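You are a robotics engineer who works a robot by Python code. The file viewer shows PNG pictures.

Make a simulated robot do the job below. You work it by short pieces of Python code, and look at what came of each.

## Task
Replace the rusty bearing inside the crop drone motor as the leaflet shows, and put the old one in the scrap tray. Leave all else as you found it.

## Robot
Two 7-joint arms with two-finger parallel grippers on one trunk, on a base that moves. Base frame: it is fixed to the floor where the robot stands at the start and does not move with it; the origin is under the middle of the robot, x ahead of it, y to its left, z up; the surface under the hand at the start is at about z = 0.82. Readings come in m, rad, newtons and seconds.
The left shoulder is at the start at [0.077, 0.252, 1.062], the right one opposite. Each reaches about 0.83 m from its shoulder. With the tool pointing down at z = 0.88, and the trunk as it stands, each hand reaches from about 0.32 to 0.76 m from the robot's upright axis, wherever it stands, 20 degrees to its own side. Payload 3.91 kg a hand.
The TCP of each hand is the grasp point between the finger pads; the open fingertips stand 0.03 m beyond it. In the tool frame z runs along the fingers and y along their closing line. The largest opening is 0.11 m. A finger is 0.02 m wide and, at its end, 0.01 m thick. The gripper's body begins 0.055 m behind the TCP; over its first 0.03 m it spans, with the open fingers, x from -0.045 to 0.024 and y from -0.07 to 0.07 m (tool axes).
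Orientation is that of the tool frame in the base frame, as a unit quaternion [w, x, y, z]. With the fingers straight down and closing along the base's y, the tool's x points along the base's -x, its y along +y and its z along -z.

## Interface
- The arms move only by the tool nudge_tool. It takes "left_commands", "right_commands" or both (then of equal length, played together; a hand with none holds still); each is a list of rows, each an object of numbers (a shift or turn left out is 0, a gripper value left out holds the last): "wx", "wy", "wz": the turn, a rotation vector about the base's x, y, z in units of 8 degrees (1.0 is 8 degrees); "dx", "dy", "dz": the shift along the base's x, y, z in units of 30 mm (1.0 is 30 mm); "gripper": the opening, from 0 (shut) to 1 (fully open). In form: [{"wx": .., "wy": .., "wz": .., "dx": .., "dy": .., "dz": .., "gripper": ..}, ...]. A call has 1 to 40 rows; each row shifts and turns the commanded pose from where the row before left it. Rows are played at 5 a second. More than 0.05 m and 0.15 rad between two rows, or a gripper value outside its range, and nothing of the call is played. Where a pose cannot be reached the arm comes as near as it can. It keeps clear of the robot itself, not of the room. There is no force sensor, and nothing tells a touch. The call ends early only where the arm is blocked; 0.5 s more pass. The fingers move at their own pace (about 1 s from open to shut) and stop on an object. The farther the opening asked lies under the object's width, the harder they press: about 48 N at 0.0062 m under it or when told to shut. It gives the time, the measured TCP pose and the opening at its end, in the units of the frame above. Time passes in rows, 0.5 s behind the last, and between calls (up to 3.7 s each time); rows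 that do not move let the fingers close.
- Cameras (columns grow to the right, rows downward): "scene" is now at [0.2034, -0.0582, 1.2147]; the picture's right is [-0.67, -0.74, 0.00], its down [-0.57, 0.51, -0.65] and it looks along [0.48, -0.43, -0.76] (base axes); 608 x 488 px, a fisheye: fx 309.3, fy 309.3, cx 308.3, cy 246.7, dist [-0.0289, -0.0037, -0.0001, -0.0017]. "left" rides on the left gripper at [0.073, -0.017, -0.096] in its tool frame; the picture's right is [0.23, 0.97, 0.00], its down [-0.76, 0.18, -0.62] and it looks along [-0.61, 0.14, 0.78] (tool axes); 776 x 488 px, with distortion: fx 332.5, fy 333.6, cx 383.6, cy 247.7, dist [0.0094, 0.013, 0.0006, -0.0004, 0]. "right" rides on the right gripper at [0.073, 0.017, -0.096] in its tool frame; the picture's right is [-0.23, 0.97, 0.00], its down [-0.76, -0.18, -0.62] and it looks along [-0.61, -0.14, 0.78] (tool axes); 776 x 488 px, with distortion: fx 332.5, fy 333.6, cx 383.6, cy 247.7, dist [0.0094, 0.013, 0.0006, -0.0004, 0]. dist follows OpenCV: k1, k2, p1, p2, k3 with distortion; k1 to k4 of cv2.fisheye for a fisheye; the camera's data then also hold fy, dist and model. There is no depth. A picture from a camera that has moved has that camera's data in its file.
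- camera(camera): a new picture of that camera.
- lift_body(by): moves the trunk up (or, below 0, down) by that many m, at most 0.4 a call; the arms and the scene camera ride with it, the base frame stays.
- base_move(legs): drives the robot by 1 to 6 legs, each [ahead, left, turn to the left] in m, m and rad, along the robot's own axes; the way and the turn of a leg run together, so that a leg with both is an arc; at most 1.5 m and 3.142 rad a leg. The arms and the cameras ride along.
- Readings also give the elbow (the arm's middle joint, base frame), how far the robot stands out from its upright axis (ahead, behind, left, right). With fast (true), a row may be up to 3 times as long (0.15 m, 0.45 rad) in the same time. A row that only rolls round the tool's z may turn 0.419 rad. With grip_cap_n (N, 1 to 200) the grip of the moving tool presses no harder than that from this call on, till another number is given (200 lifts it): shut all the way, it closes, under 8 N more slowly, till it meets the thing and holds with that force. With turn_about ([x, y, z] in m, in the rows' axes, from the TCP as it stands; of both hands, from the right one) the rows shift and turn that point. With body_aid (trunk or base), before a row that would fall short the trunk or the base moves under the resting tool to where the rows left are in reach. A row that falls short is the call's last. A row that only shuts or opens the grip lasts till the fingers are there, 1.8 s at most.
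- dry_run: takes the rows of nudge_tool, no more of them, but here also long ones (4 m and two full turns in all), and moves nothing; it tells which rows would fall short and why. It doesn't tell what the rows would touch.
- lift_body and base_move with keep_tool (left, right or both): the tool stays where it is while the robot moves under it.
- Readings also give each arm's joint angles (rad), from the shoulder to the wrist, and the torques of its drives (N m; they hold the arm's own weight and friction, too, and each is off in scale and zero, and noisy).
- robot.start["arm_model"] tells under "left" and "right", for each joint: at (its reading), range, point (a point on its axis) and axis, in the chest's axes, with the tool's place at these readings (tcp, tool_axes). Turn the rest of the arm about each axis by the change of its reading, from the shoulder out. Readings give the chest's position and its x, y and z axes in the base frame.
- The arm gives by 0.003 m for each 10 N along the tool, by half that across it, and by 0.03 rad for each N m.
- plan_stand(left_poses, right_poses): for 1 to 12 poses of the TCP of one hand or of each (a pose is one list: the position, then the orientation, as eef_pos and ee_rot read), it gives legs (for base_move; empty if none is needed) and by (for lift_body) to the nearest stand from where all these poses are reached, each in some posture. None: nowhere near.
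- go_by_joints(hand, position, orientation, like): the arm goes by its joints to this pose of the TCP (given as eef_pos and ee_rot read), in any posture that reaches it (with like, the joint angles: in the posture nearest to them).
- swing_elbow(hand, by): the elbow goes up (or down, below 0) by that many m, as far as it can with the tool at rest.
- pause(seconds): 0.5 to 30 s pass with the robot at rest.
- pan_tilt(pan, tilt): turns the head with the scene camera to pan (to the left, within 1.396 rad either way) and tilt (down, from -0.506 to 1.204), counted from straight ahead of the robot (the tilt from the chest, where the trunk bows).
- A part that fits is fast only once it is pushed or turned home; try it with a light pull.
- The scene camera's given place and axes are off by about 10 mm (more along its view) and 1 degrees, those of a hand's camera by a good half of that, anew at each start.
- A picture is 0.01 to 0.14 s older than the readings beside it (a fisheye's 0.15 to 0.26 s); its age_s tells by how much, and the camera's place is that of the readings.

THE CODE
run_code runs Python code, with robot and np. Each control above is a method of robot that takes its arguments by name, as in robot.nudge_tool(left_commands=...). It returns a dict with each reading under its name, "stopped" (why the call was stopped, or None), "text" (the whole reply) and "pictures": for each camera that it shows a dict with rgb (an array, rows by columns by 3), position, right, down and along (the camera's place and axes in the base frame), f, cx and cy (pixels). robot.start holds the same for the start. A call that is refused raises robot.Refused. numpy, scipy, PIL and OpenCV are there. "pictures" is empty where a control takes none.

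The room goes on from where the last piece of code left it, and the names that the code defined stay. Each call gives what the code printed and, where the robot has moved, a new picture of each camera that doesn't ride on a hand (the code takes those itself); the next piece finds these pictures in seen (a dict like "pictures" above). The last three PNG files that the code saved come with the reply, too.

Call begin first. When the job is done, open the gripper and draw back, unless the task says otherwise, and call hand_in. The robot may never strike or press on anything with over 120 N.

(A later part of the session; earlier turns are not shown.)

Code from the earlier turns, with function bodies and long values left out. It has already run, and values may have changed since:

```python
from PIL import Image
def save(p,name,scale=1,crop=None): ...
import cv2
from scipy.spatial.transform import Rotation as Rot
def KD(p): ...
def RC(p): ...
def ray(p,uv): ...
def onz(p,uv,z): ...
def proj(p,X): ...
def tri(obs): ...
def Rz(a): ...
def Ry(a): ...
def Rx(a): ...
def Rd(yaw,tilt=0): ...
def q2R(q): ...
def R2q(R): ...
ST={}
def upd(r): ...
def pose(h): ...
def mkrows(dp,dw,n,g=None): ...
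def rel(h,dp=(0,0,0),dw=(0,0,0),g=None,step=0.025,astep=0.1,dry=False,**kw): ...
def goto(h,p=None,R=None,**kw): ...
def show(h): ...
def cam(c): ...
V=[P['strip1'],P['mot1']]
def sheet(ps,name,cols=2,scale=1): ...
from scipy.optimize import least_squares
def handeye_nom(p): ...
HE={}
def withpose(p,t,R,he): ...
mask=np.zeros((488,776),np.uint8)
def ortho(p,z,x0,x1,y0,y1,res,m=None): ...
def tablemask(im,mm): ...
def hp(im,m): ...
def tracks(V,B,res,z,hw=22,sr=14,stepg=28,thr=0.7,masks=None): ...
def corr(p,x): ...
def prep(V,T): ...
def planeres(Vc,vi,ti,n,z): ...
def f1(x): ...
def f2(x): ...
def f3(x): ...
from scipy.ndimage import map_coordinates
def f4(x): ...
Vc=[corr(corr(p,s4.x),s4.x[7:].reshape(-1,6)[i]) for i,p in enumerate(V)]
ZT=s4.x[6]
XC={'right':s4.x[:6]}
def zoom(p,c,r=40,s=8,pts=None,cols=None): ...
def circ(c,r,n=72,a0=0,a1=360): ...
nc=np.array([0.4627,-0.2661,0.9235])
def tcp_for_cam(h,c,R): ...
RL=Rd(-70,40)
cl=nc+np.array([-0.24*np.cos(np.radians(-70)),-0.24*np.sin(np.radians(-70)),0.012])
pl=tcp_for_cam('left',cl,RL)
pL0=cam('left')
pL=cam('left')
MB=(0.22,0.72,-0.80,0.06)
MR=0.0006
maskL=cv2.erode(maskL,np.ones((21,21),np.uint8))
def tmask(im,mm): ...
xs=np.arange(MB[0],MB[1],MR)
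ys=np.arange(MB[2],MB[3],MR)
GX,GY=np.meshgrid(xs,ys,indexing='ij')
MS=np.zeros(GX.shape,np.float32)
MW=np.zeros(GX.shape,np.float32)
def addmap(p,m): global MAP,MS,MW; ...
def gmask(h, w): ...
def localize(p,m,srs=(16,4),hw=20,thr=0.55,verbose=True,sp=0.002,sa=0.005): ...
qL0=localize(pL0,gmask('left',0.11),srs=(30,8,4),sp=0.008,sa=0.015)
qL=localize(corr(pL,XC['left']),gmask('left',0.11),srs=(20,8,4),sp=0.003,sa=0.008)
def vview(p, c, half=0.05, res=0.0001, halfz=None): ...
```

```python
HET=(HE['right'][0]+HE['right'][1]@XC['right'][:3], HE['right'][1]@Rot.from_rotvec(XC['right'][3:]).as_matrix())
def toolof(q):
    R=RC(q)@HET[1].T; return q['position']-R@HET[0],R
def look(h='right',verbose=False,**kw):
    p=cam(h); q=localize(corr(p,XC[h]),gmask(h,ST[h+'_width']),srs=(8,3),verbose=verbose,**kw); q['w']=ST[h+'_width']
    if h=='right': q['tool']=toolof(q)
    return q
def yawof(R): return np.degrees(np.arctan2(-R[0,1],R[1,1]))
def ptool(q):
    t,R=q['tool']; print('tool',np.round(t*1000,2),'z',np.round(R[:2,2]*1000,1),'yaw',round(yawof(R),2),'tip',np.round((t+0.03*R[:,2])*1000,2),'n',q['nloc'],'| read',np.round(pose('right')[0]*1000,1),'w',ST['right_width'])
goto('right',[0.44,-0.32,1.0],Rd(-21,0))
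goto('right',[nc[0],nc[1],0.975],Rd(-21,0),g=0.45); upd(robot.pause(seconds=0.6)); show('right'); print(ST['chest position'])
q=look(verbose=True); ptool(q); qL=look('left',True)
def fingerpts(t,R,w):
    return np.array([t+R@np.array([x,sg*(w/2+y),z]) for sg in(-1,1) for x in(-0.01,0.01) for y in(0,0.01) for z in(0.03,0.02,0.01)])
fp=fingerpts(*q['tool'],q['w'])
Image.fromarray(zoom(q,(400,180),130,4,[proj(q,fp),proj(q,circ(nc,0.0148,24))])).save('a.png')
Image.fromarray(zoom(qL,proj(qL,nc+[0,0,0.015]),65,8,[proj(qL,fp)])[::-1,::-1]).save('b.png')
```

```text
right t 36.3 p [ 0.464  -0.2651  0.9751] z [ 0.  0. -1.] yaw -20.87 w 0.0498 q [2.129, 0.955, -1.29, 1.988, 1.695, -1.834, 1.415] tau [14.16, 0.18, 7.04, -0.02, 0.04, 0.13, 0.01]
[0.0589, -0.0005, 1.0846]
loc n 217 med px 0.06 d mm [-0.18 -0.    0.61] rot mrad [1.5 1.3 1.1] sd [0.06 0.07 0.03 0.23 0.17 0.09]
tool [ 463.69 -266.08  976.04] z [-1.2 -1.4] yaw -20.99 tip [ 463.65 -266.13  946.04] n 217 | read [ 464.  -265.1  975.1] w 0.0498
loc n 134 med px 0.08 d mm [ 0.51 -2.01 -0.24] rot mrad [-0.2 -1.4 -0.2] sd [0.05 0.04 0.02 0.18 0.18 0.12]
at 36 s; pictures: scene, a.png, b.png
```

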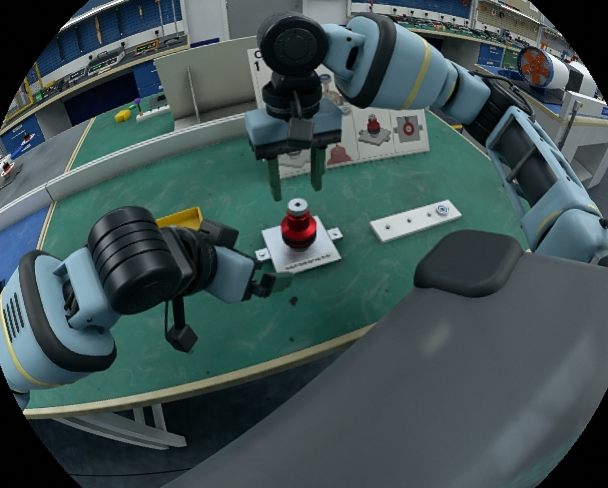

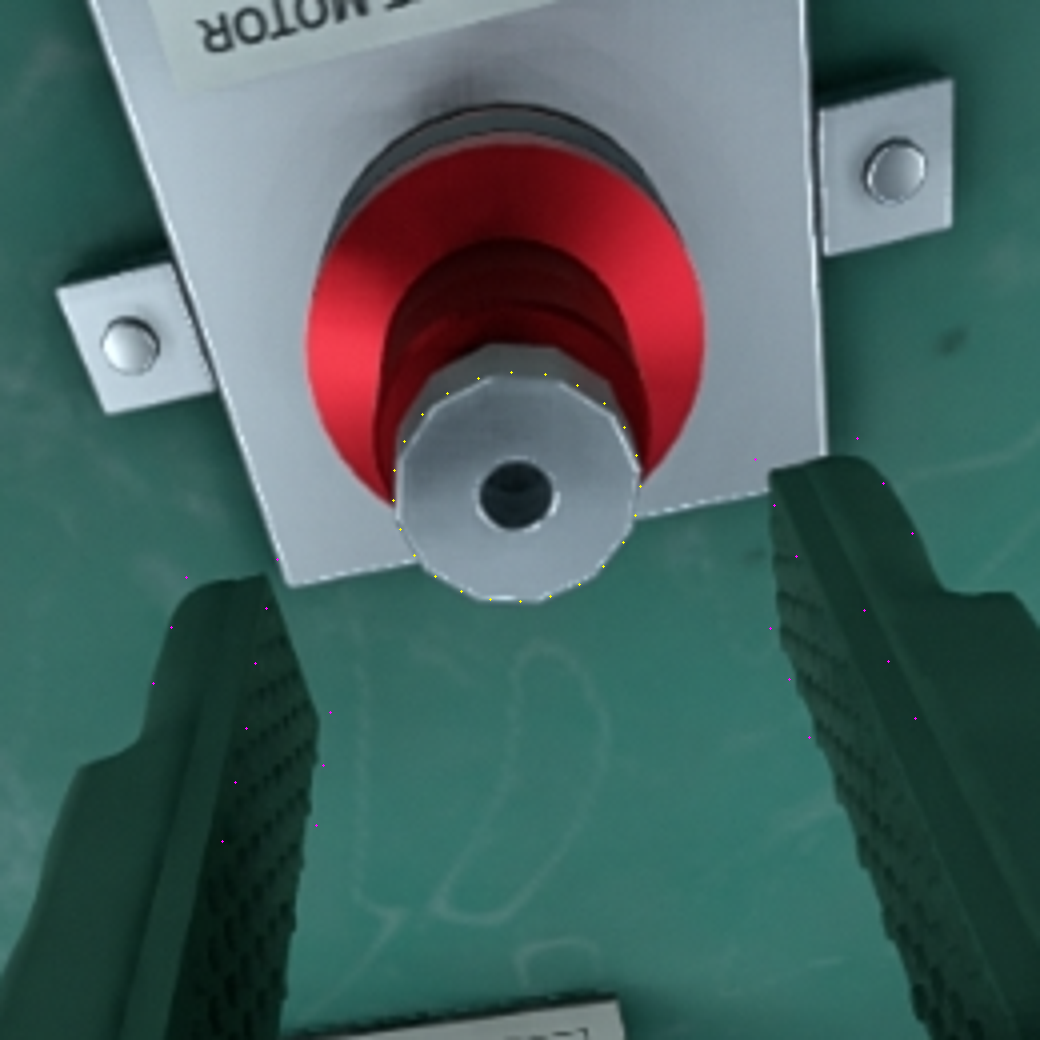

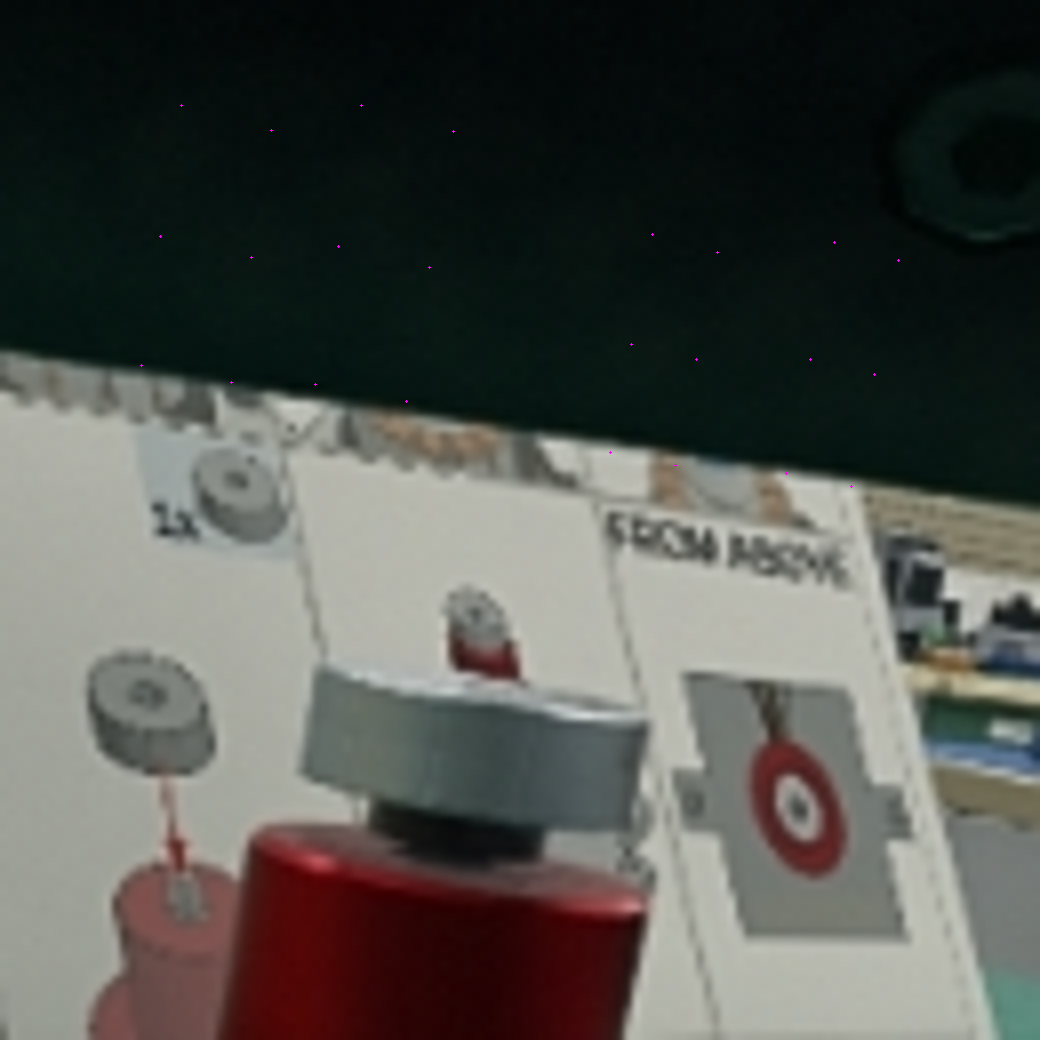

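```python
RL=Rd(-70,52); cl=np.array([0.3806,-0.0406,0.925]); pl=tcp_for_cam('left',cl,RL); print(pl)
goto('left',pl,RL); upd(robot.pause(seconds=0.5)); show('left')
qL=look('left',True); q=look(verbose=True); ptool(q)
def topview(q,c,half=0.02,res=0.00005,rs=(),gam=1.0):
    im,_=ortho(q,c[2],c[0]-half,c[0]+half-res/2,c[1]-half,c[1]+half-res/2,res)
    im=np.ascontiguousarray((255*(im/255.)**gam).astype(np.uint8)); n=int(round(half/res))
    for r in rs:
        for a in np.radians(np.arange(0,360,7.5)): cv2.circle(im,(int(round(n+r/res*np.sin(a))),int(round(n+r/res*np.cos(a)))),1,(255,0,255),-1)
    cv2.drawMarker(im,(n,n),(255,255,0),cv2.MARKER_CROSS,12,1)
    return im   # rows: +x down, columns: +y right
sheet([topview(q,nc,rs=(0.0145,0.0045)),topview(Vc[2],nc,rs=(0.0145,0.0045))],'a.png')
fp=fingerpts(*q['tool'],q['w'])
Image.fromarray(zoom(qL,proj(qL,nc+[0,0,0.02]),65,8,[proj(qL,fp)])[::-1,::-1]).save('b.png')
save(qL,'c.png')
```

```text
[ 0.4378 -0.1481  0.9234]
left t 37.7 p [ 0.4387 -0.1453  0.9244] z [ 0.2695 -0.7395 -0.6168] yaw -70.14 w 0.11 q [1.862, 0.225, -1.382, 1.972, 0.922, -0.99, 0.567] tau [15.71, -1.55, 7.35, 2.35, -0.43, 0.39, 0.05]
loc n 206 med px 0.07 d mm [-0.24 -0.8  -0.12] rot mrad [-1.4  0.1  1.1] sd [0.06 0.04 0.03 0.15 0.16 0.11]
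loc n 223 med px 0.06 d mm [-0.15  0.11  0.55] rot mrad [1.4 1.3 1.1] sd [0.06 0.06 0.02 0.22 0.17 0.08]
tool [ 463.72 -266.09  976.08] z [-1.2 -1.5] yaw -21.0 tip [ 463.68 -266.14  946.08] n 223 | read [ 464.  -265.2  975.2] w 0.0498
at 38 s; pictures: scene, a.png, b.png, c.png
```

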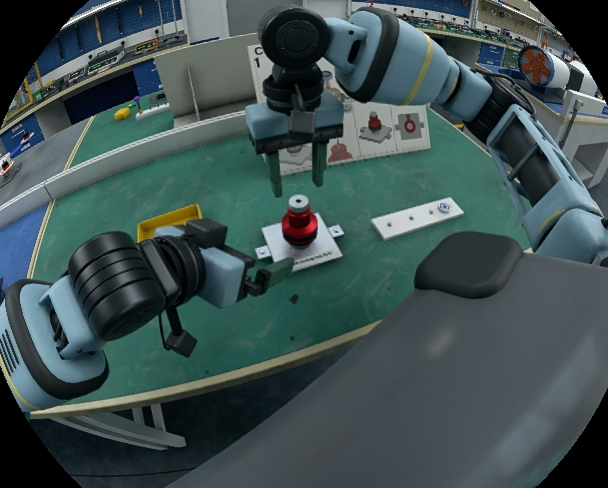

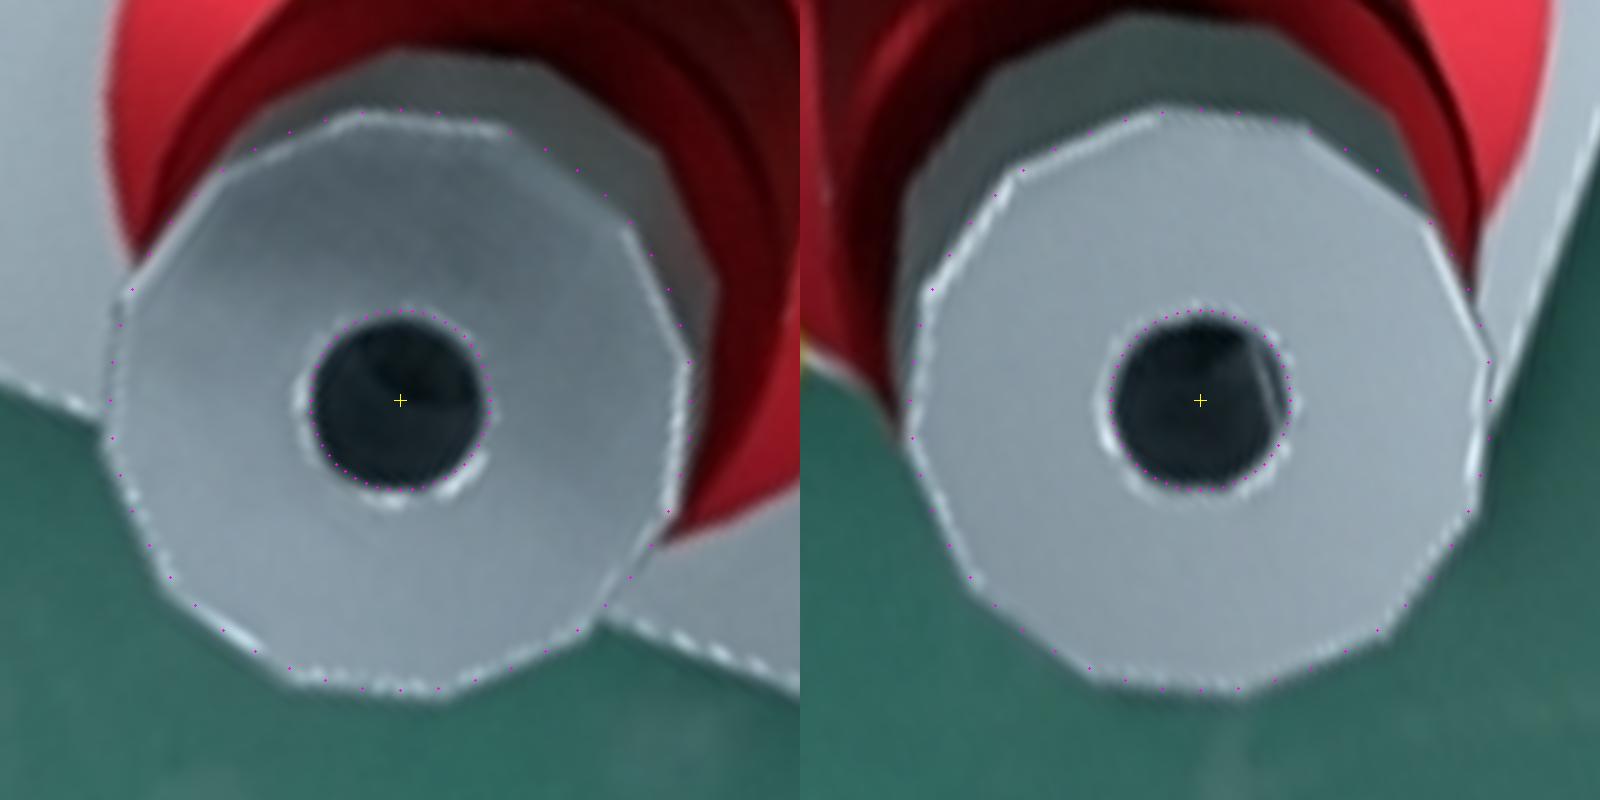

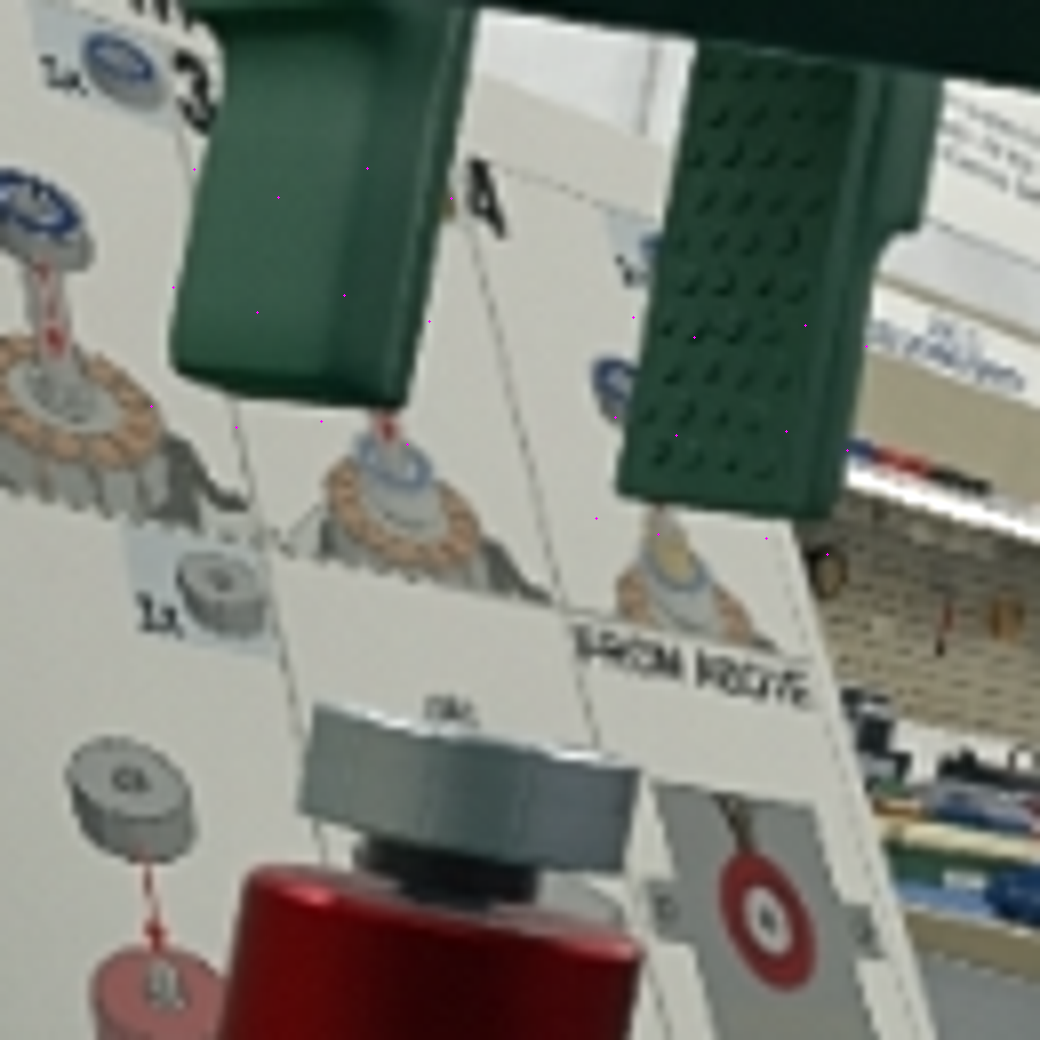

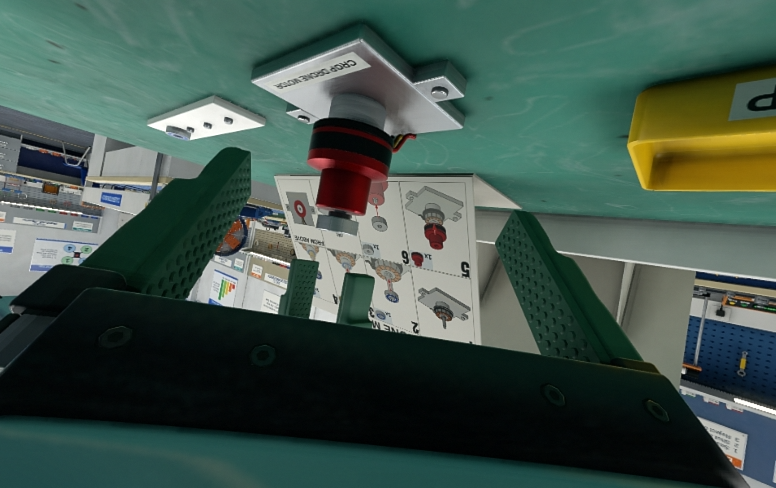

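```python
TIP=0.0273
def tipof(q): t,R=q['tool']; return t+TIP*R[:,2]
def ptool(q):
    t,R=q['tool']; print('t',ST['time'],'tip',np.round(tipof(q)*1000,2),'lean',np.round(R[:2,2]*1000,1),'yaw',round(yawof(R),2),'n',q['nloc'],'| read',np.round(pose('right')[0]*1000,1),'w',ST['right_width'],'tau',ST['right_joint torques'])
def servo(tip,R,tol=0.00025,atol=0.004,it=6,off=None,gain=1.0,step=0.01,verbose=True,q=None,**kw):
    # off: point in the tool frame (from the TCP) that is to come to 'tip'
    off=np.array([0,0,TIP]) if off is None else np.array(off)
    for i in range(it+1):
        if q is None or i>0: q=look()
        t,Rc=q['tool']; e=np.array(tip)-(t+Rc@off); dw=Rot.from_matrix(R@Rc.T).as_rotvec()
        if verbose: print('  err mm',np.round(e*1000,2),'mrad',np.round(dw*1000,1),'n',q['nloc'])
        if q['nloc']<15: print('poor localization'); break
        if (np.abs(e).max()<tol and np.abs(dw).max()<atol) or i==it: break
        if np.abs(dw).max()<atol*0.6: dw=dw*0
        Rn=Rot.from_rotvec(dw).as_matrix()@Rc
        dp=(np.array(tip)-Rn@off)-t
        r=rel('right',dp*gain,dw*gain,step=step,**kw)
        if r['stopped']: break
    return q
AX=np.array([0.4628,-0.2663])
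q=servo([*AX,0.930],Rd(-65.5))
q=servo([*AX,0.9128],Rd(-65.5)); ptool(q); show('right')
def both(q,qL,c,name='a.png',r=70,half=0.035):
    a=zoom(q,proj(q,np.array(c)),r+30,4); b=vview(qL,c,half,half/400)
    a=cv2.resize(a,(800,800)); b=cv2.resize(b,(800,800))
    Image.fromarray(np.hstack([a,b])).save(name)
qL=look('left'); both(q,qL,[*AX,0.92])
```

```text
err mm [ -0.88  -0.17 -18.79] mrad [   0.9   -1.7 -776.8] n 223
  err mm [ 0.37  0.45 -0.88] mrad [-1.6  4.6  3.9] n 300
  err mm [ 0.01 -0.18  0.35] mrad [ 3.1 -0.5 -1. ] n 304
  err mm [ 0.04 -0.12  0.53] mrad [ 4.7 -2.4 -3.1] n 305
  err mm [ 0.07 -0.03 -0.58] mrad [-4.3  0.8  0.5] n 302
  err mm [0.05 0.02 0.05] mrad [-7.9 -3.1  5.9] n 297
  err mm [0.14 0.06 0.49] mrad [-7.2 -2.8  5.7] n 295
  err mm [  0.1    0.06 -16.71] mrad [-7.4 -3.   5.8] n 296
  err mm [-0.8   0.49 -0.45] mrad [ 10.6   3.1 -12. ] n 279
  err mm [-0.06  0.02 -0.02] mrad [1.7 1.6 2.5] n 271
t 43.3 tip [ 462.86 -266.32  912.82] lean [ 1.6 -1.7] yaw -65.64 n 271 | read [ 462.5 -265.6  938.1] w 0.0498 tau [13.38, -0.23, 7.11, -0.58, 0.18, 0.09, -0.11]
right t 43.3 p [ 0.4625 -0.2656  0.9381] z [-0.0005 -0.0044 -1.    ] yaw -65.66 w 0.0498 q [2.133, 0.976, -1.349, 2.018, 1.665, -1.772, 2.197] tau [13.38, -0.23, 7.11, -0.58, 0.18, 0.09, -0.11]
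at 43 s; pictures: scene, a.png
```

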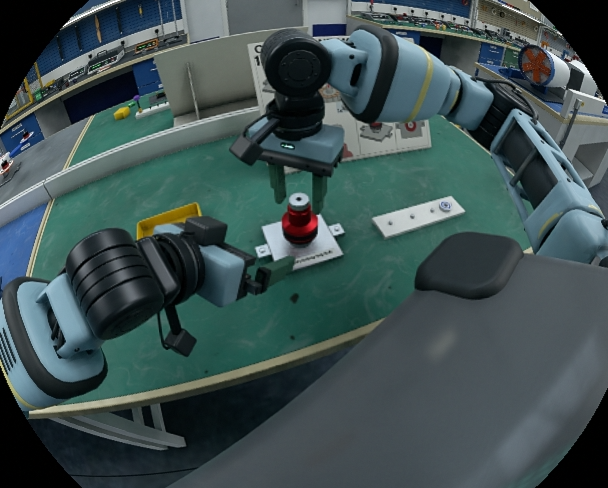

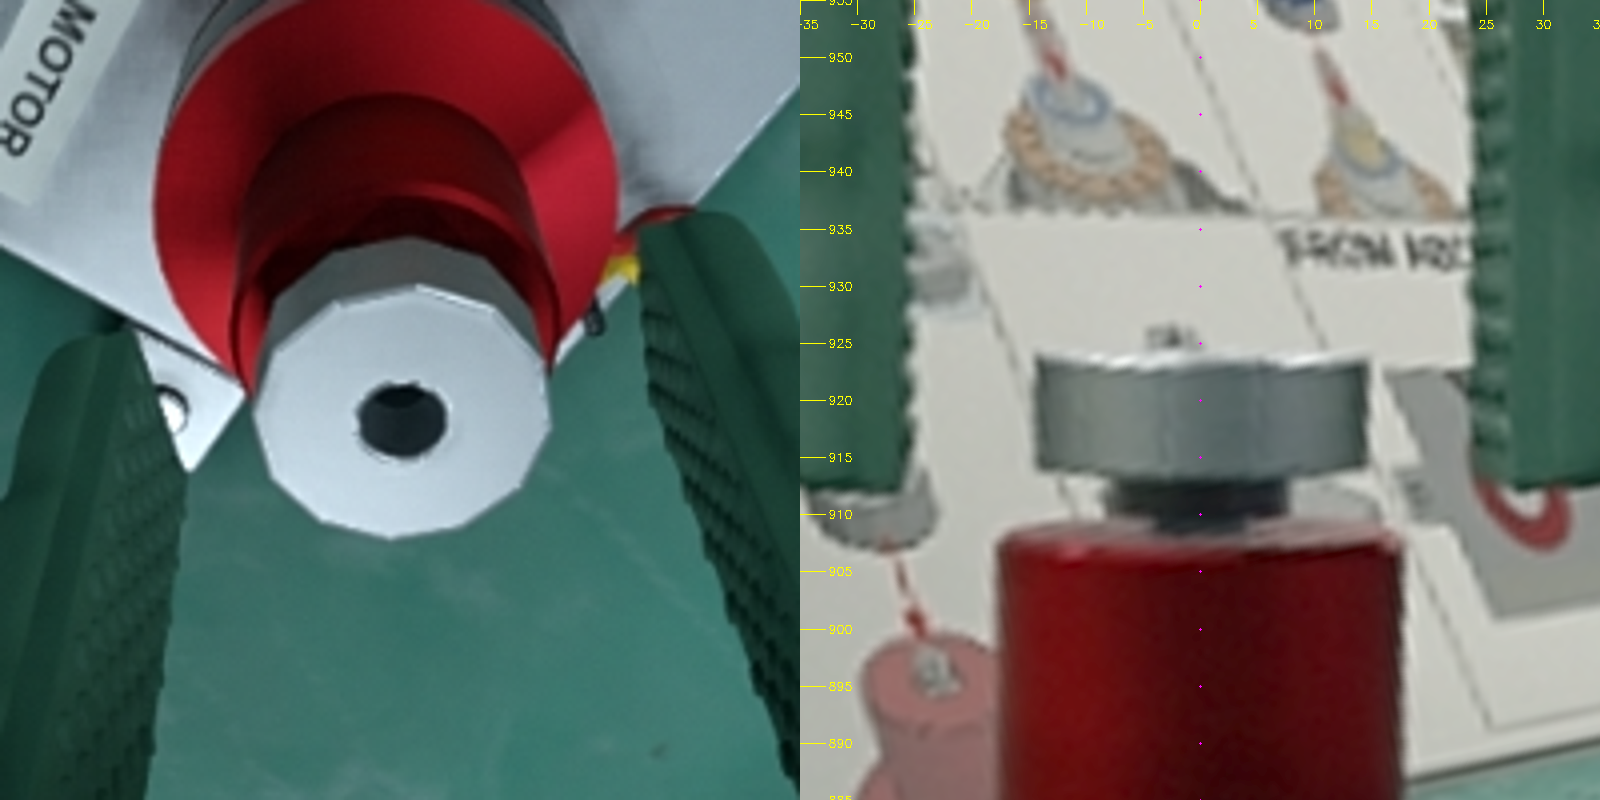

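```python
def grip(w,cap=None,n=1):
    kw={} if cap is None else dict(grip_cap_n=cap)
    r=upd(robot.nudge_tool(right_commands=[dict(gripper=float(w/0.11))]*n,**kw))
    if r['stopped']: print('STOPPED',r['stopped'])
    return r
grip(0.034); r=grip(0,cap=35); print(r['text'])
q=look(); ptool(q); qL1=look('left')
rel('right',[0,0,0.002]); q2=look(); ptool(q2); qL2=look('left')
sheet([vview(x,[*AX,0.918],0.025,0.025/400) for x in (qL1,qL2)],'a.png')
```

```text
time: 45.0
left_eef_pos: [0.4397, -0.1453, 0.9245]
left_ee_rot: [0.359, 0.517, 0.735, -0.25]
left_width: 0.11
left_joint angles: [1.873, 0.223, -1.375, 1.976, 0.93, -0.997, 0.567]
left_joint torques: [15.55, -1.07, 7.73, 2.5, -0.47, 0.39, 0.13]
left_elbow: [0.3969, 0.2975, 0.979]
right_eef_pos: [0.4623, -0.2657, 0.938]
right_ee_rot: [0.0, 0.541, 0.841, -0.002]
right_width: 0.0264
right_joint angles: [2.133, 0.976, -1.349, 2.018, 1.665, -1.772, 2.197]
right_joint torques: [13.6, 0.23, 6.77, -0.18, 0.08, 0.2, 0.0]
right_elbow: [0.2887, -0.5098, 1.0655]
right joints allow a turn about the tool's z of: [0.698, -5.061]
trunk travel left (down, up): [-0.323, 0.191]
robot x, y, heading: [0.0013, 0.0002, 0.005]
stands out: [0.524, 0.312, 0.36, 0.582]
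chest position: [0.06, -0.0004, 1.0724]
chest axes: [[0.8446, 0.0, -0.5354], [0.0, 1.0, 0.0], [0.5354, 0.0, 0.8446]]
head pan, tilt: [-0.733, 0.869]
t 45.0 tip [ 462.93 -266.45  912.65] lean [-1.4 -1.2] yaw -65.67 n 280 | read [ 462.3 -265.7  938. ] w 0.0264 tau [13.6, 0.23, 6.77, -0.18, 0.08, 0.2, 0.0]
t 45.5 tip [ 462.91 -266.44  912.67] lean [-0.9 -1.9] yaw -65.7 n 282 | read [ 462.3 -265.7  938. ] w 0.0264 tau [15.15, -0.39, 8.06, -0.22, 0.5, 0.08, 0.03]
at 46 s; pictures: scene, a.png
```

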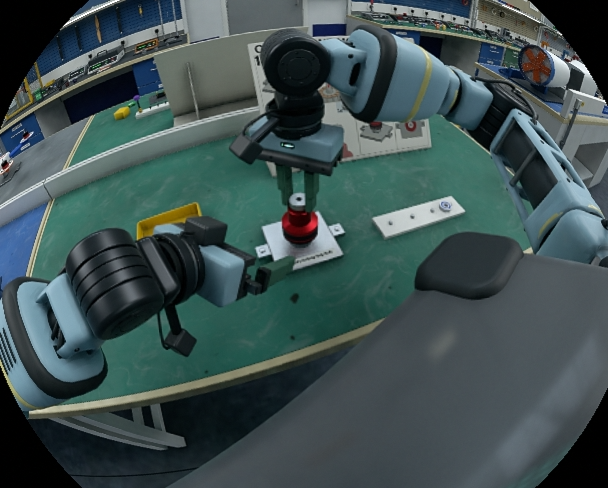

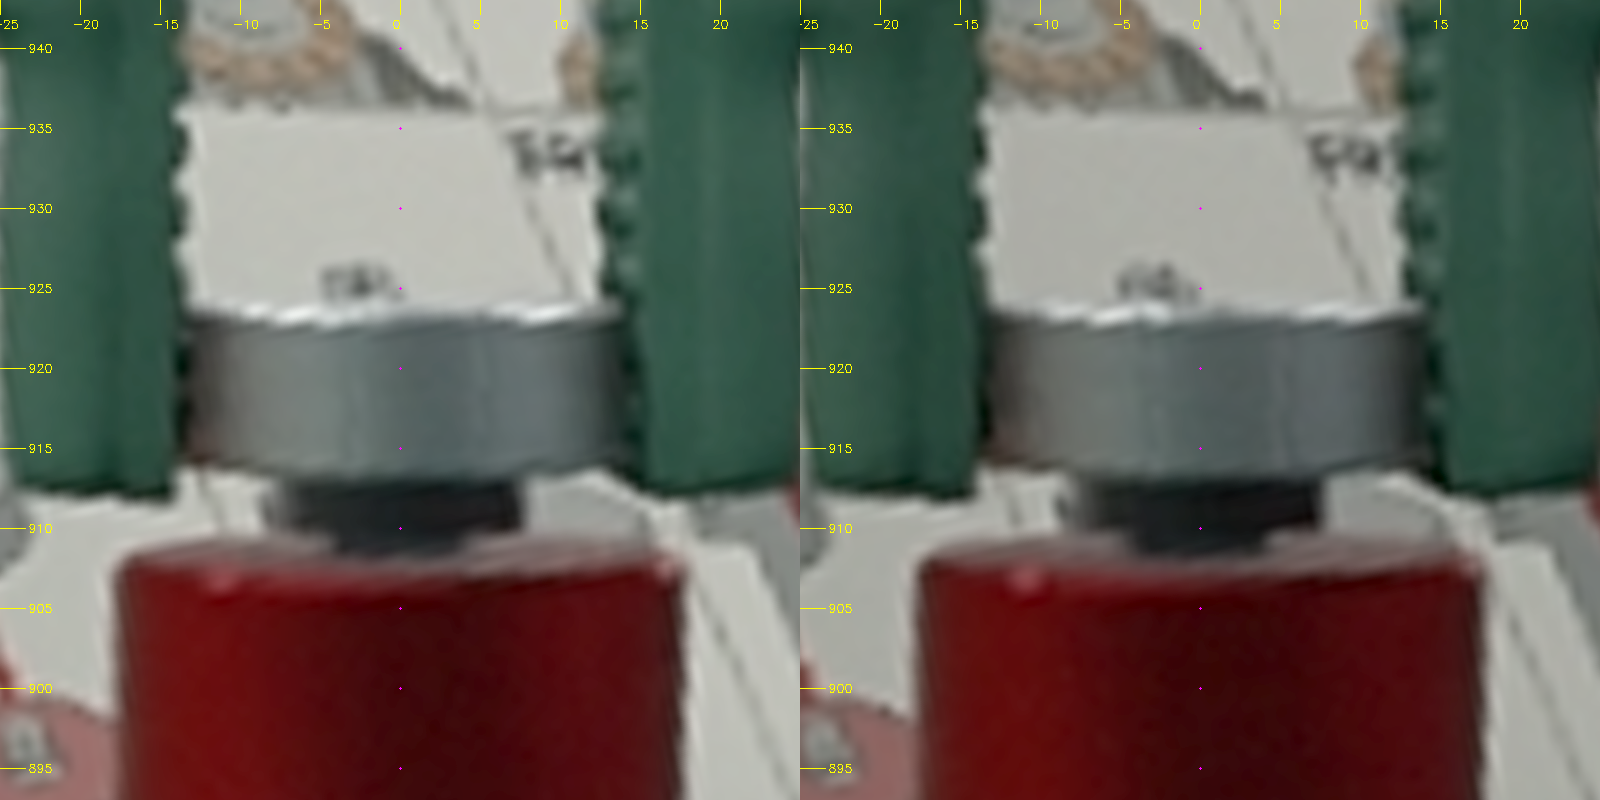

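```python
rel('right',[0,0,-0.0015])
for a in (4,6,20):
    rel('right',dw=[0,0,np.radians(a)],astep=0.07); q=look(); ptool(q)
qL=look('left'); both(q,qL,[*AX,0.92],half=0.025)
```

```text
t 46.6 tip [ 462.63 -265.9   912.68] lean [ 1.2 -1.6] yaw -61.73 n 285 | read [ 462.6 -265.   939.4] w 0.0265 tau [13.39, -0.8, 6.87, -0.19, 0.15, 0.12, -0.03]
t 47.3 tip [ 462.55 -265.83  912.72] lean [ 1.4 -0.9] yaw -56.76 n 285 | read [ 462.5 -265.   939.4] w 0.0262 tau [13.61, -0.19, 6.92, 0.31, 0.04, 0.14, -0.03]
t 48.8 tip [ 462.44 -265.83  912.78] lean [ 2.5 -0.3] yaw -36.17 n 219 | read [ 462.3 -265.3  939.5] w 0.0248 tau [13.39, -0.26, 6.73, 0.01, 0.02, 0.12, -0.32]
at 49 s; pictures: scene, a.png
```

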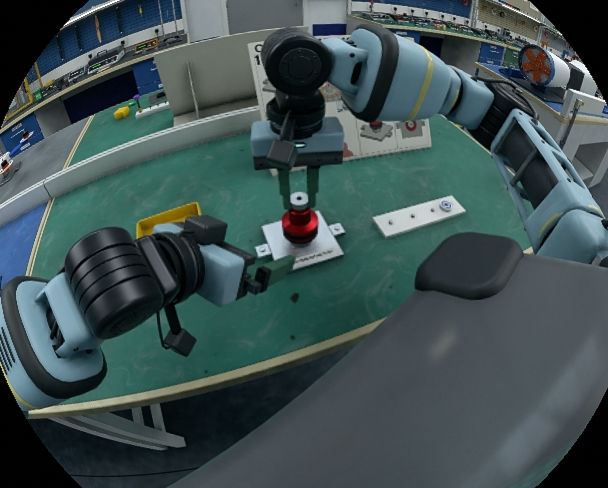

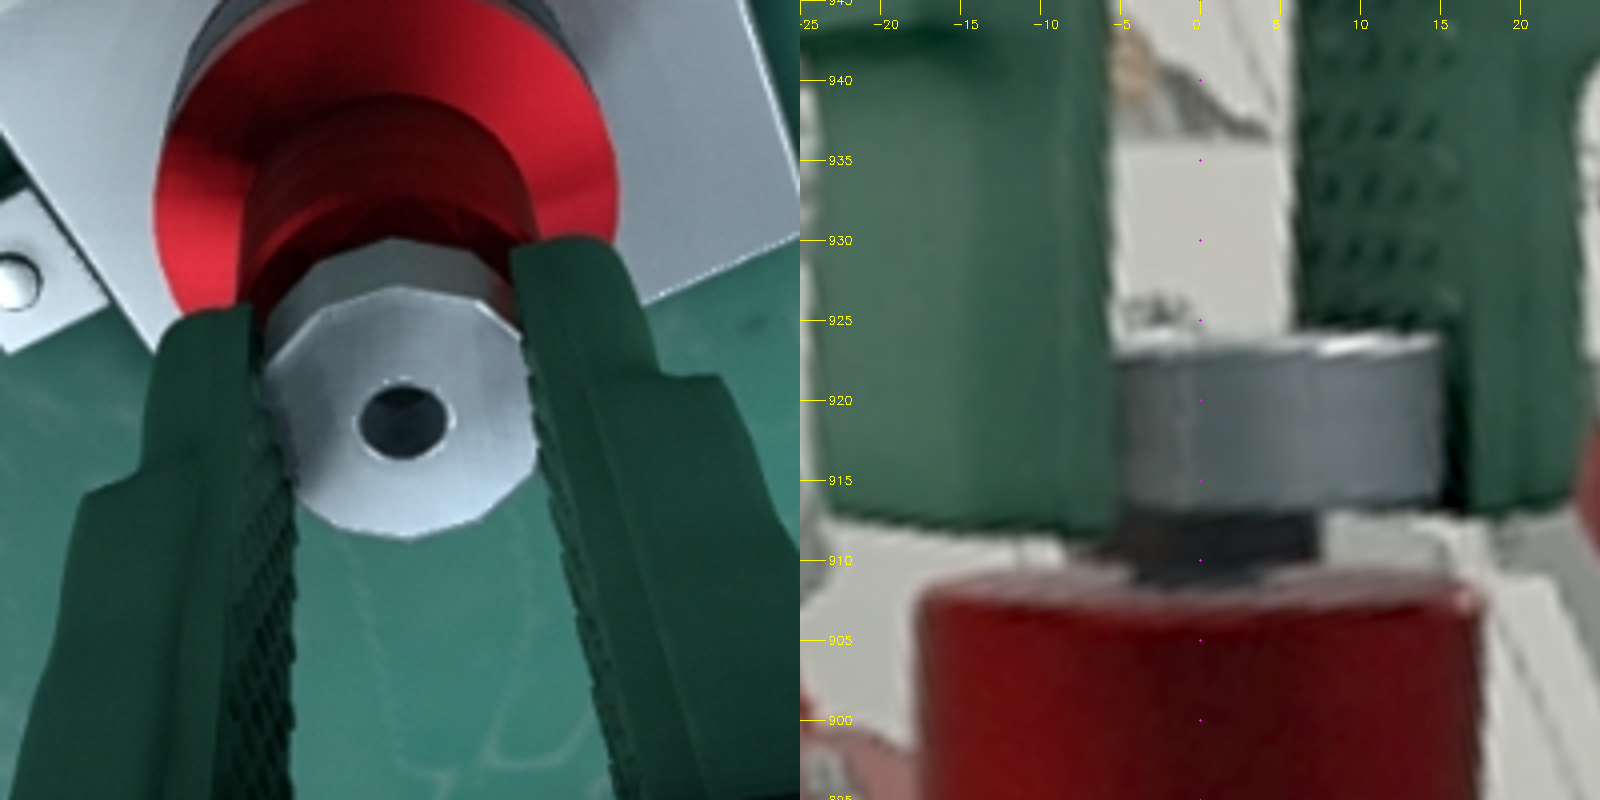

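```python
sheet([topview(x,[*AX,0.9236],rs=(0.015,0.0045)) for x in (q2,q)],'a.png')
upd(robot.pause(seconds=0.5)); show('right')
```

```text
right t 49.3 p [ 0.4623 -0.2653  0.9395] z [ 0.0019 -0.0006 -1.    ] yaw -36.11 w 0.0248 q [2.136, 0.977, -1.346, 2.023, 1.667, -1.773, 1.686] tau [14.03, -0.53, 6.69, -0.01, 0.11, 0.16, -0.37]
at 49 s; pictures: scene, a.png
```

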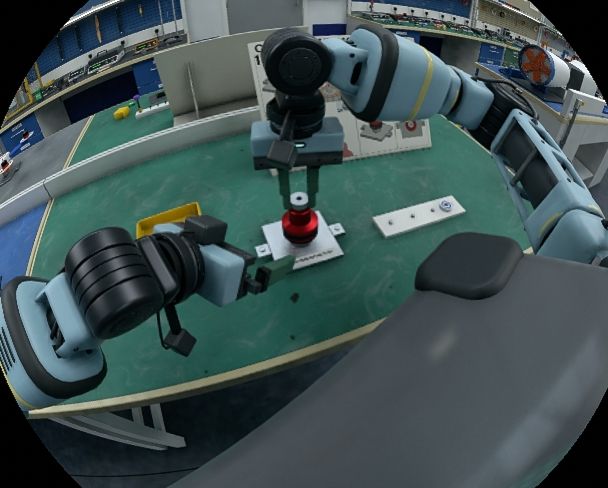

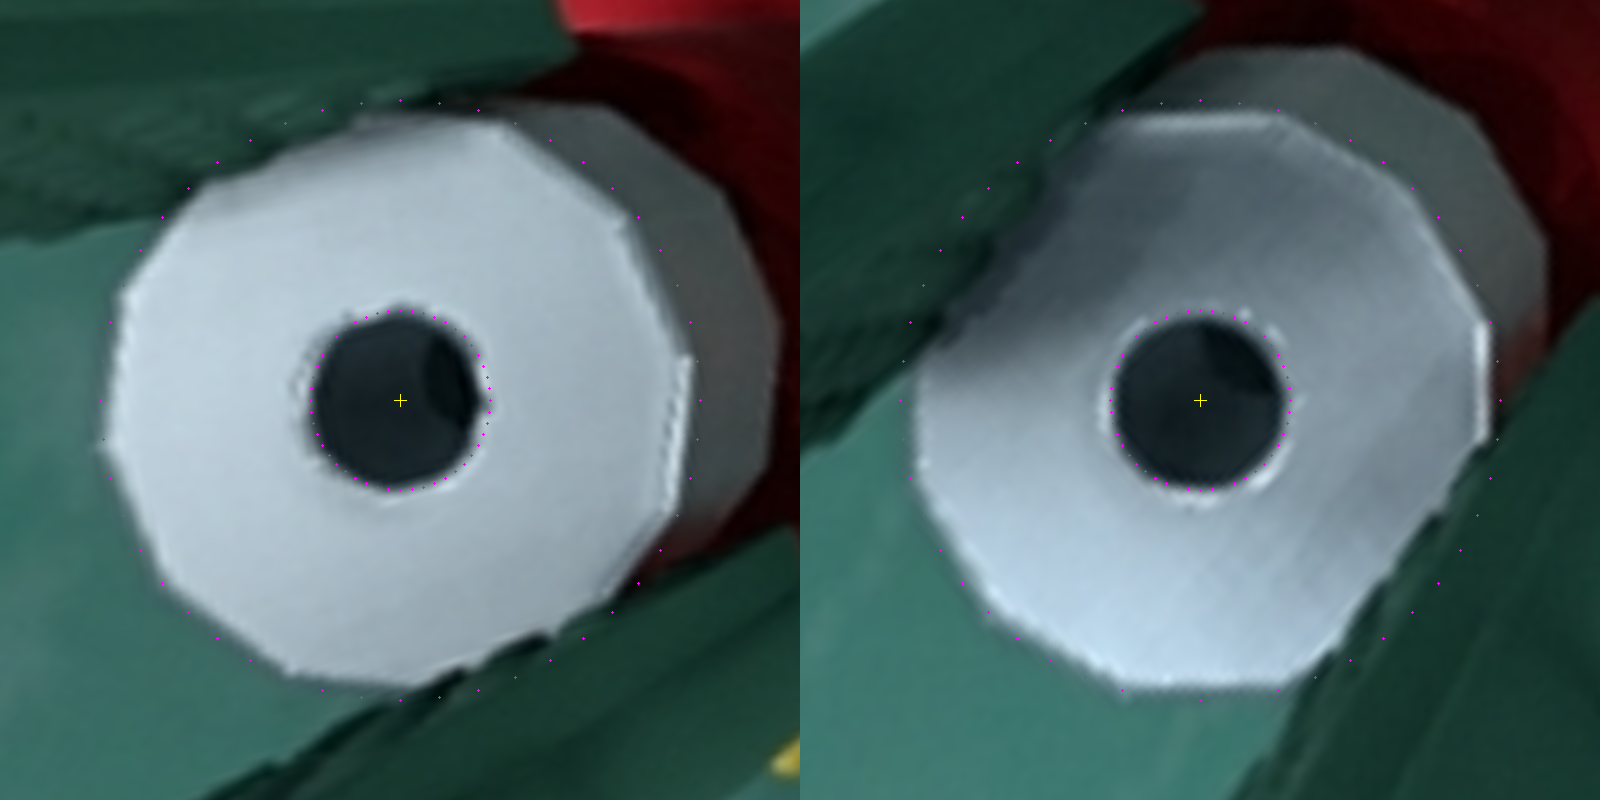

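```python
def samp(q,W,ch=None):
    uv=proj(q,W.reshape(-1,3)); g=q['rgb'].astype(np.float32)
    if ch is None: return np.stack([map_coordinates(g[...,k],[uv[:,1],uv[:,0]],order=1,mode='nearest') for k in range(3)],-1).reshape(*W.shape[:-1],3)
    return map_coordinates(ch,[uv[:,1],uv[:,0]],order=1,mode='nearest').reshape(W.shape[:-1])
def nutfit(q,z,c=None,ap=0.01435,verbose=False):
    # 12-gon: centre and direction of the flats (deg, mod 30); the sectors of the fingers are left out
    c=np.array(AX if c is None else c[:2]); yaw=yawof(q['tool'][1])
    an=np.radians(np.r_[np.arange(-58,58,1.0),np.arange(180-58,180+58,1.0)]+yaw)
    rr=np.arange(0.0120,0.0172,0.00005)
    W=np.stack([c[0]+np.outer(np.cos(an),rr),c[1]+np.outer(np.sin(an),rr),np.full((len(an),len(rr)),z)],-1)
    I=samp(q,W).sum(-1); from scipy.ndimage import gaussian_filter1d
    G=-gaussian_filter1d(I,3,axis=1,order=1); k=G.argmax(1); r=rr[k]; wt=np.clip(G.max(1)/np.median(G.max(1)),0,1)
    X=np.c_[r*np.cos(an),r*np.sin(an)]
    def f(x):
        Y=X-x[:2]; a=np.arctan2(Y[:,1],Y[:,0]); d=(a-np.radians(x[2])+np.pi/12)%(np.pi/6)-np.pi/12
        return (np.hypot(*Y.T)*np.cos(d)-x[3])*1e4*wt
    best=min((least_squares(f,[0,0,ph,ap],loss='cauchy',f_scale=0.7,x_scale=[1e-4,1e-4,1,1e-4]) for ph in(0,7.5,15,22.5)),key=lambda s:s.cost)
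    x=best.x; return c+x[:2],(x[2]+15)%30-15,x[3],np.median(abs(best.fun))/10
print(nutfit(q2,0.9236),nutfit(q,0.9236))
grip(0.045); q=look(); ptool(q); print(nutfit(q,0.9236)); qL=look('left'); both(q,qL,[*AX,0.92],half=0.025)
```

```text
(array([ 0.4628, -0.2663]), np.float64(-7.011134782546222), np.float64(0.01430047566287477), np.float64(0.0577901719220343)) (array([ 0.4628, -0.2662]), np.float64(0.8713097535228052), np.float64(0.014320864265277136), np.float64(0.0518761730760232))
t 49.9 tip [ 462.46 -265.82  912.83] lean [ 2.3 -0.1] yaw -35.81 n 183 | read [ 462.3 -265.2  939.5] w 0.0447 tau [13.61, -0.49, 6.89, -0.42, 0.09, 0.15, -0.05]
(array([ 0.4628, -0.2663]), np.float64(0.4894062393718155), np.float64(0.0143185447516778), np.float64(0.053347650271801994))
at 50 s; pictures: scene, a.png
```

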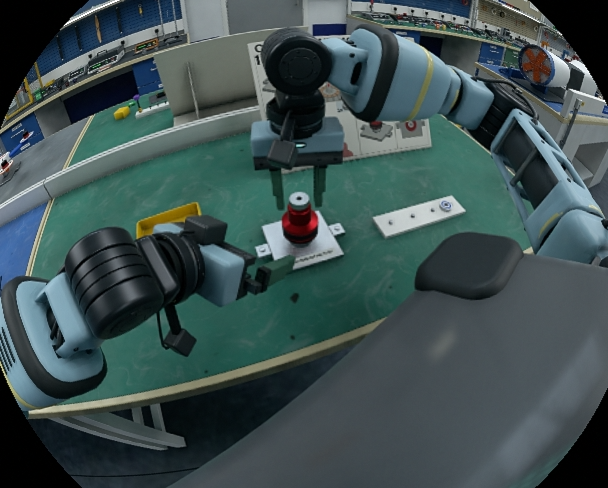

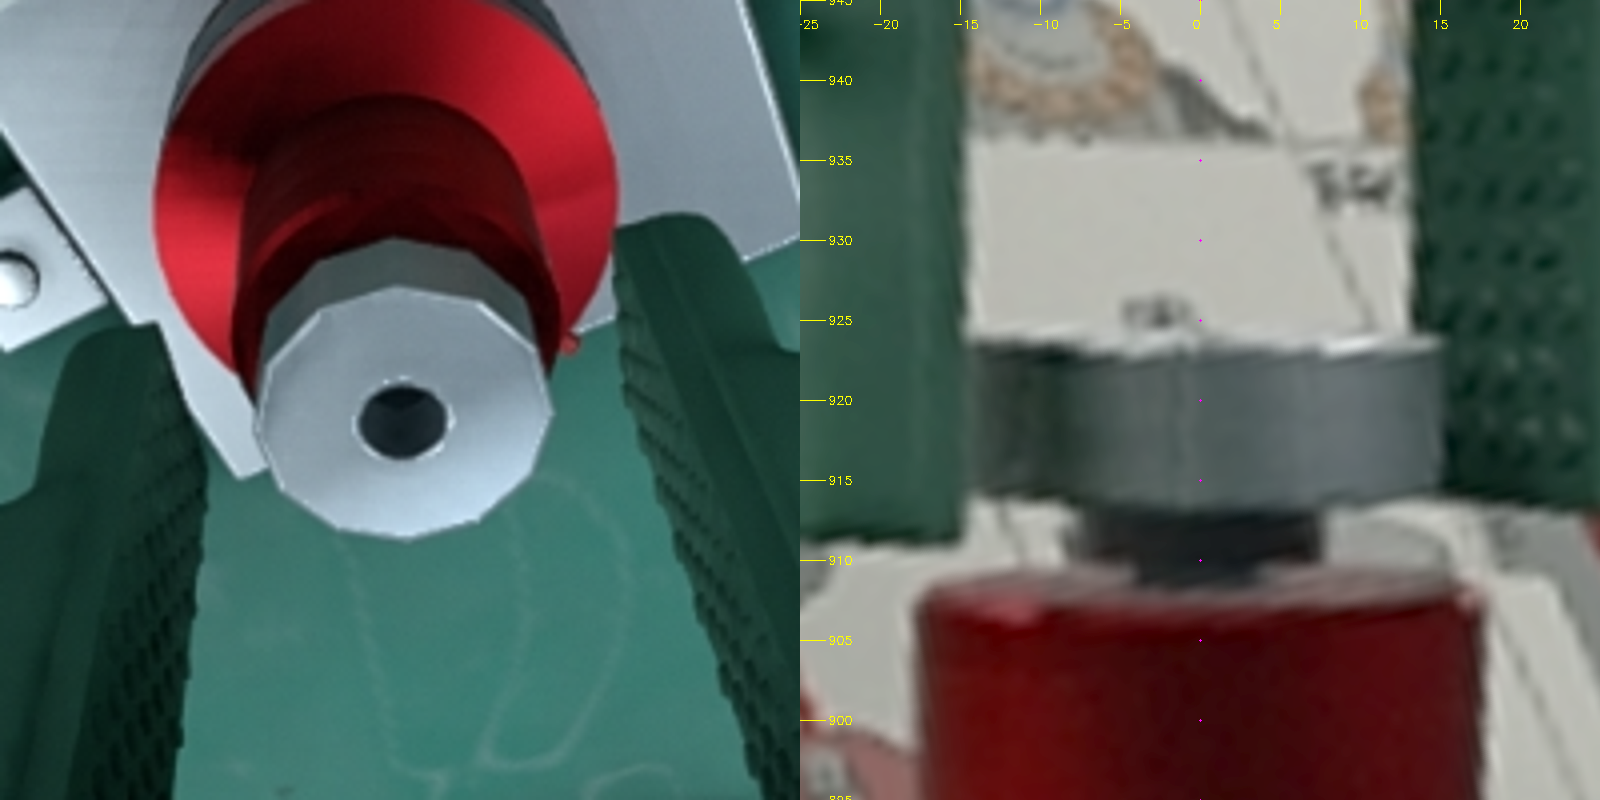

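```python
for k in (1,2):
    x=dict(Vc[k]); x['tool']=toolof(x); print('start',nutfit(x,0.9236))
q=servo([*AX,0.9125],Rd(-29.5),it=3,verbose=False); ptool(q)
grip(0.034); grip(0,cap=35)
def nutlog(z=None):
    q=look(); t=tipof(q); z=z or t[2]+0.011; c,ph,ap,e=nutfit(q,z)
    print('yaw %.1f nut %.1f rel %.1f ap %.2f c %s tip %s w %.4f tau7 %.2f'%(yawof(q['tool'][1]),ph,(ph-yawof(q['tool'][1])+15)%30-15,ap*1000,np.round((c-AX)*1000,2),np.round((t-[*AX,0])*1000,2),ST['right_width'],ST['right_joint torques'][6]))
    return q
q=nutlog()
for i in range(6):
    rel('right',dw=[0,0,np.radians(-3)]); q=nutlog()
    if abs(ST['right_joint torques'][6])>0.25: break
```

```text
start (array([ 0.4627, -0.2662]), np.float64(-6.502726484236089), np.float64(0.014335142874886997), np.float64(0.05081899843474713))
start (array([ 0.4627, -0.2663]), np.float64(-6.552389656533151), np.float64(0.014335013106689203), np.float64(0.06733796333977932))
t 51.5 tip [ 463.22 -266.54  912.54] lean [2.2 0.1] yaw -28.79 n 174 | read [ 463.2 -266.1  938.5] w 0.0447 tau [13.85, -0.62, 7.34, -0.33, 0.14, 0.1, 0.03]
yaw -29.6 nut 0.5 rel 0.1 ap 14.28 c [-0.08  0.16] tip [  0.49  -0.01 912.74] w 0.0253 tau7 -0.03
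yaw -32.3 nut 0.5 rel 2.8 ap 14.31 c [-0.03  0.11] tip [ -0.04   0.26 912.63] w 0.0254 tau7 -0.16
yaw -34.6 nut 0.8 rel 5.4 ap 14.31 c [-0.02  0.09] tip [ -0.17   0.33 912.69] w 0.0251 tau7 0.11
yaw -37.8 nut -0.0 rel 7.8 ap 14.32 c [-0.02  0.08] tip [ -0.22   0.37 912.68] w 0.0250 tau7 0.30
at 55 s; pictures: scene
```

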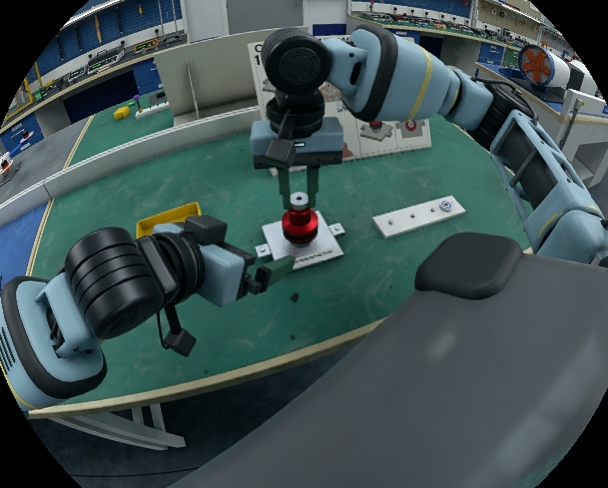

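```python
rel('right',dw=[0,0,np.radians(8)]); q=nutlog()
grip(0.036); grip(0,cap=200); q=nutlog()
for i in range(8):
    rel('right',dw=[0,0,np.radians(5)]); q=nutlog()
    if abs(ST['right_joint torques'][6])>1.2: break
qL=look('left'); both(q,qL,[*AX,0.92],half=0.025)
```

```text
yaw -30.9 nut 6.2 rel 7.1 ap 14.30 c [-0.03  0.12] tip [ -0.11   0.32 912.69] w 0.0250 tau7 -0.25
yaw -30.4 nut 6.6 rel 7.0 ap 14.30 c [-0.05  0.16] tip [ -0.13   0.31 912.73] w 0.0244 tau7 -0.10
yaw -26.1 nut 11.4 rel 7.5 ap 14.28 c [-0.09  0.19] tip [ -0.16   0.31 912.78] w 0.0244 tau7 -0.24
yaw -20.9 nut -13.5 rel 7.4 ap 14.28 c [-0.04  0.17] tip [ -0.13   0.28 912.75] w 0.0244 tau7 -0.13
yaw -15.8 nut -8.4 rel 7.5 ap 14.29 c [-0.12  0.2 ] tip [ -0.18   0.27 912.78] w 0.0244 tau7 -0.04
yaw -10.8 nut -3.4 rel 7.5 ap 14.30 c [-0.14  0.23] tip [ -0.22   0.26 912.77] w 0.0244 tau7 -0.04
yaw -5.7 nut 1.5 rel 7.2 ap 14.30 c [-0.11  0.24] tip [ -0.17   0.24 912.82] w 0.0244 tau7 -0.13
yaw -0.9 nut 6.2 rel 7.1 ap 14.30 c [-0.02  0.23] tip [ -0.12   0.24 912.79] w 0.0244 tau7 -0.14
yaw 4.3 nut 11.4 rel 7.1 ap 14.34 c [-0.14  0.17] tip [ -0.23   0.13 912.84] w 0.0244 tau7 -0.06
yaw 9.2 nut -13.4 rel 7.4 ap 14.35 c [-0.13  0.17] tip [ -0.25   0.1  912.88] w 0.0244 tau7 -0.09
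at 61 s; pictures: scene, a.png
```

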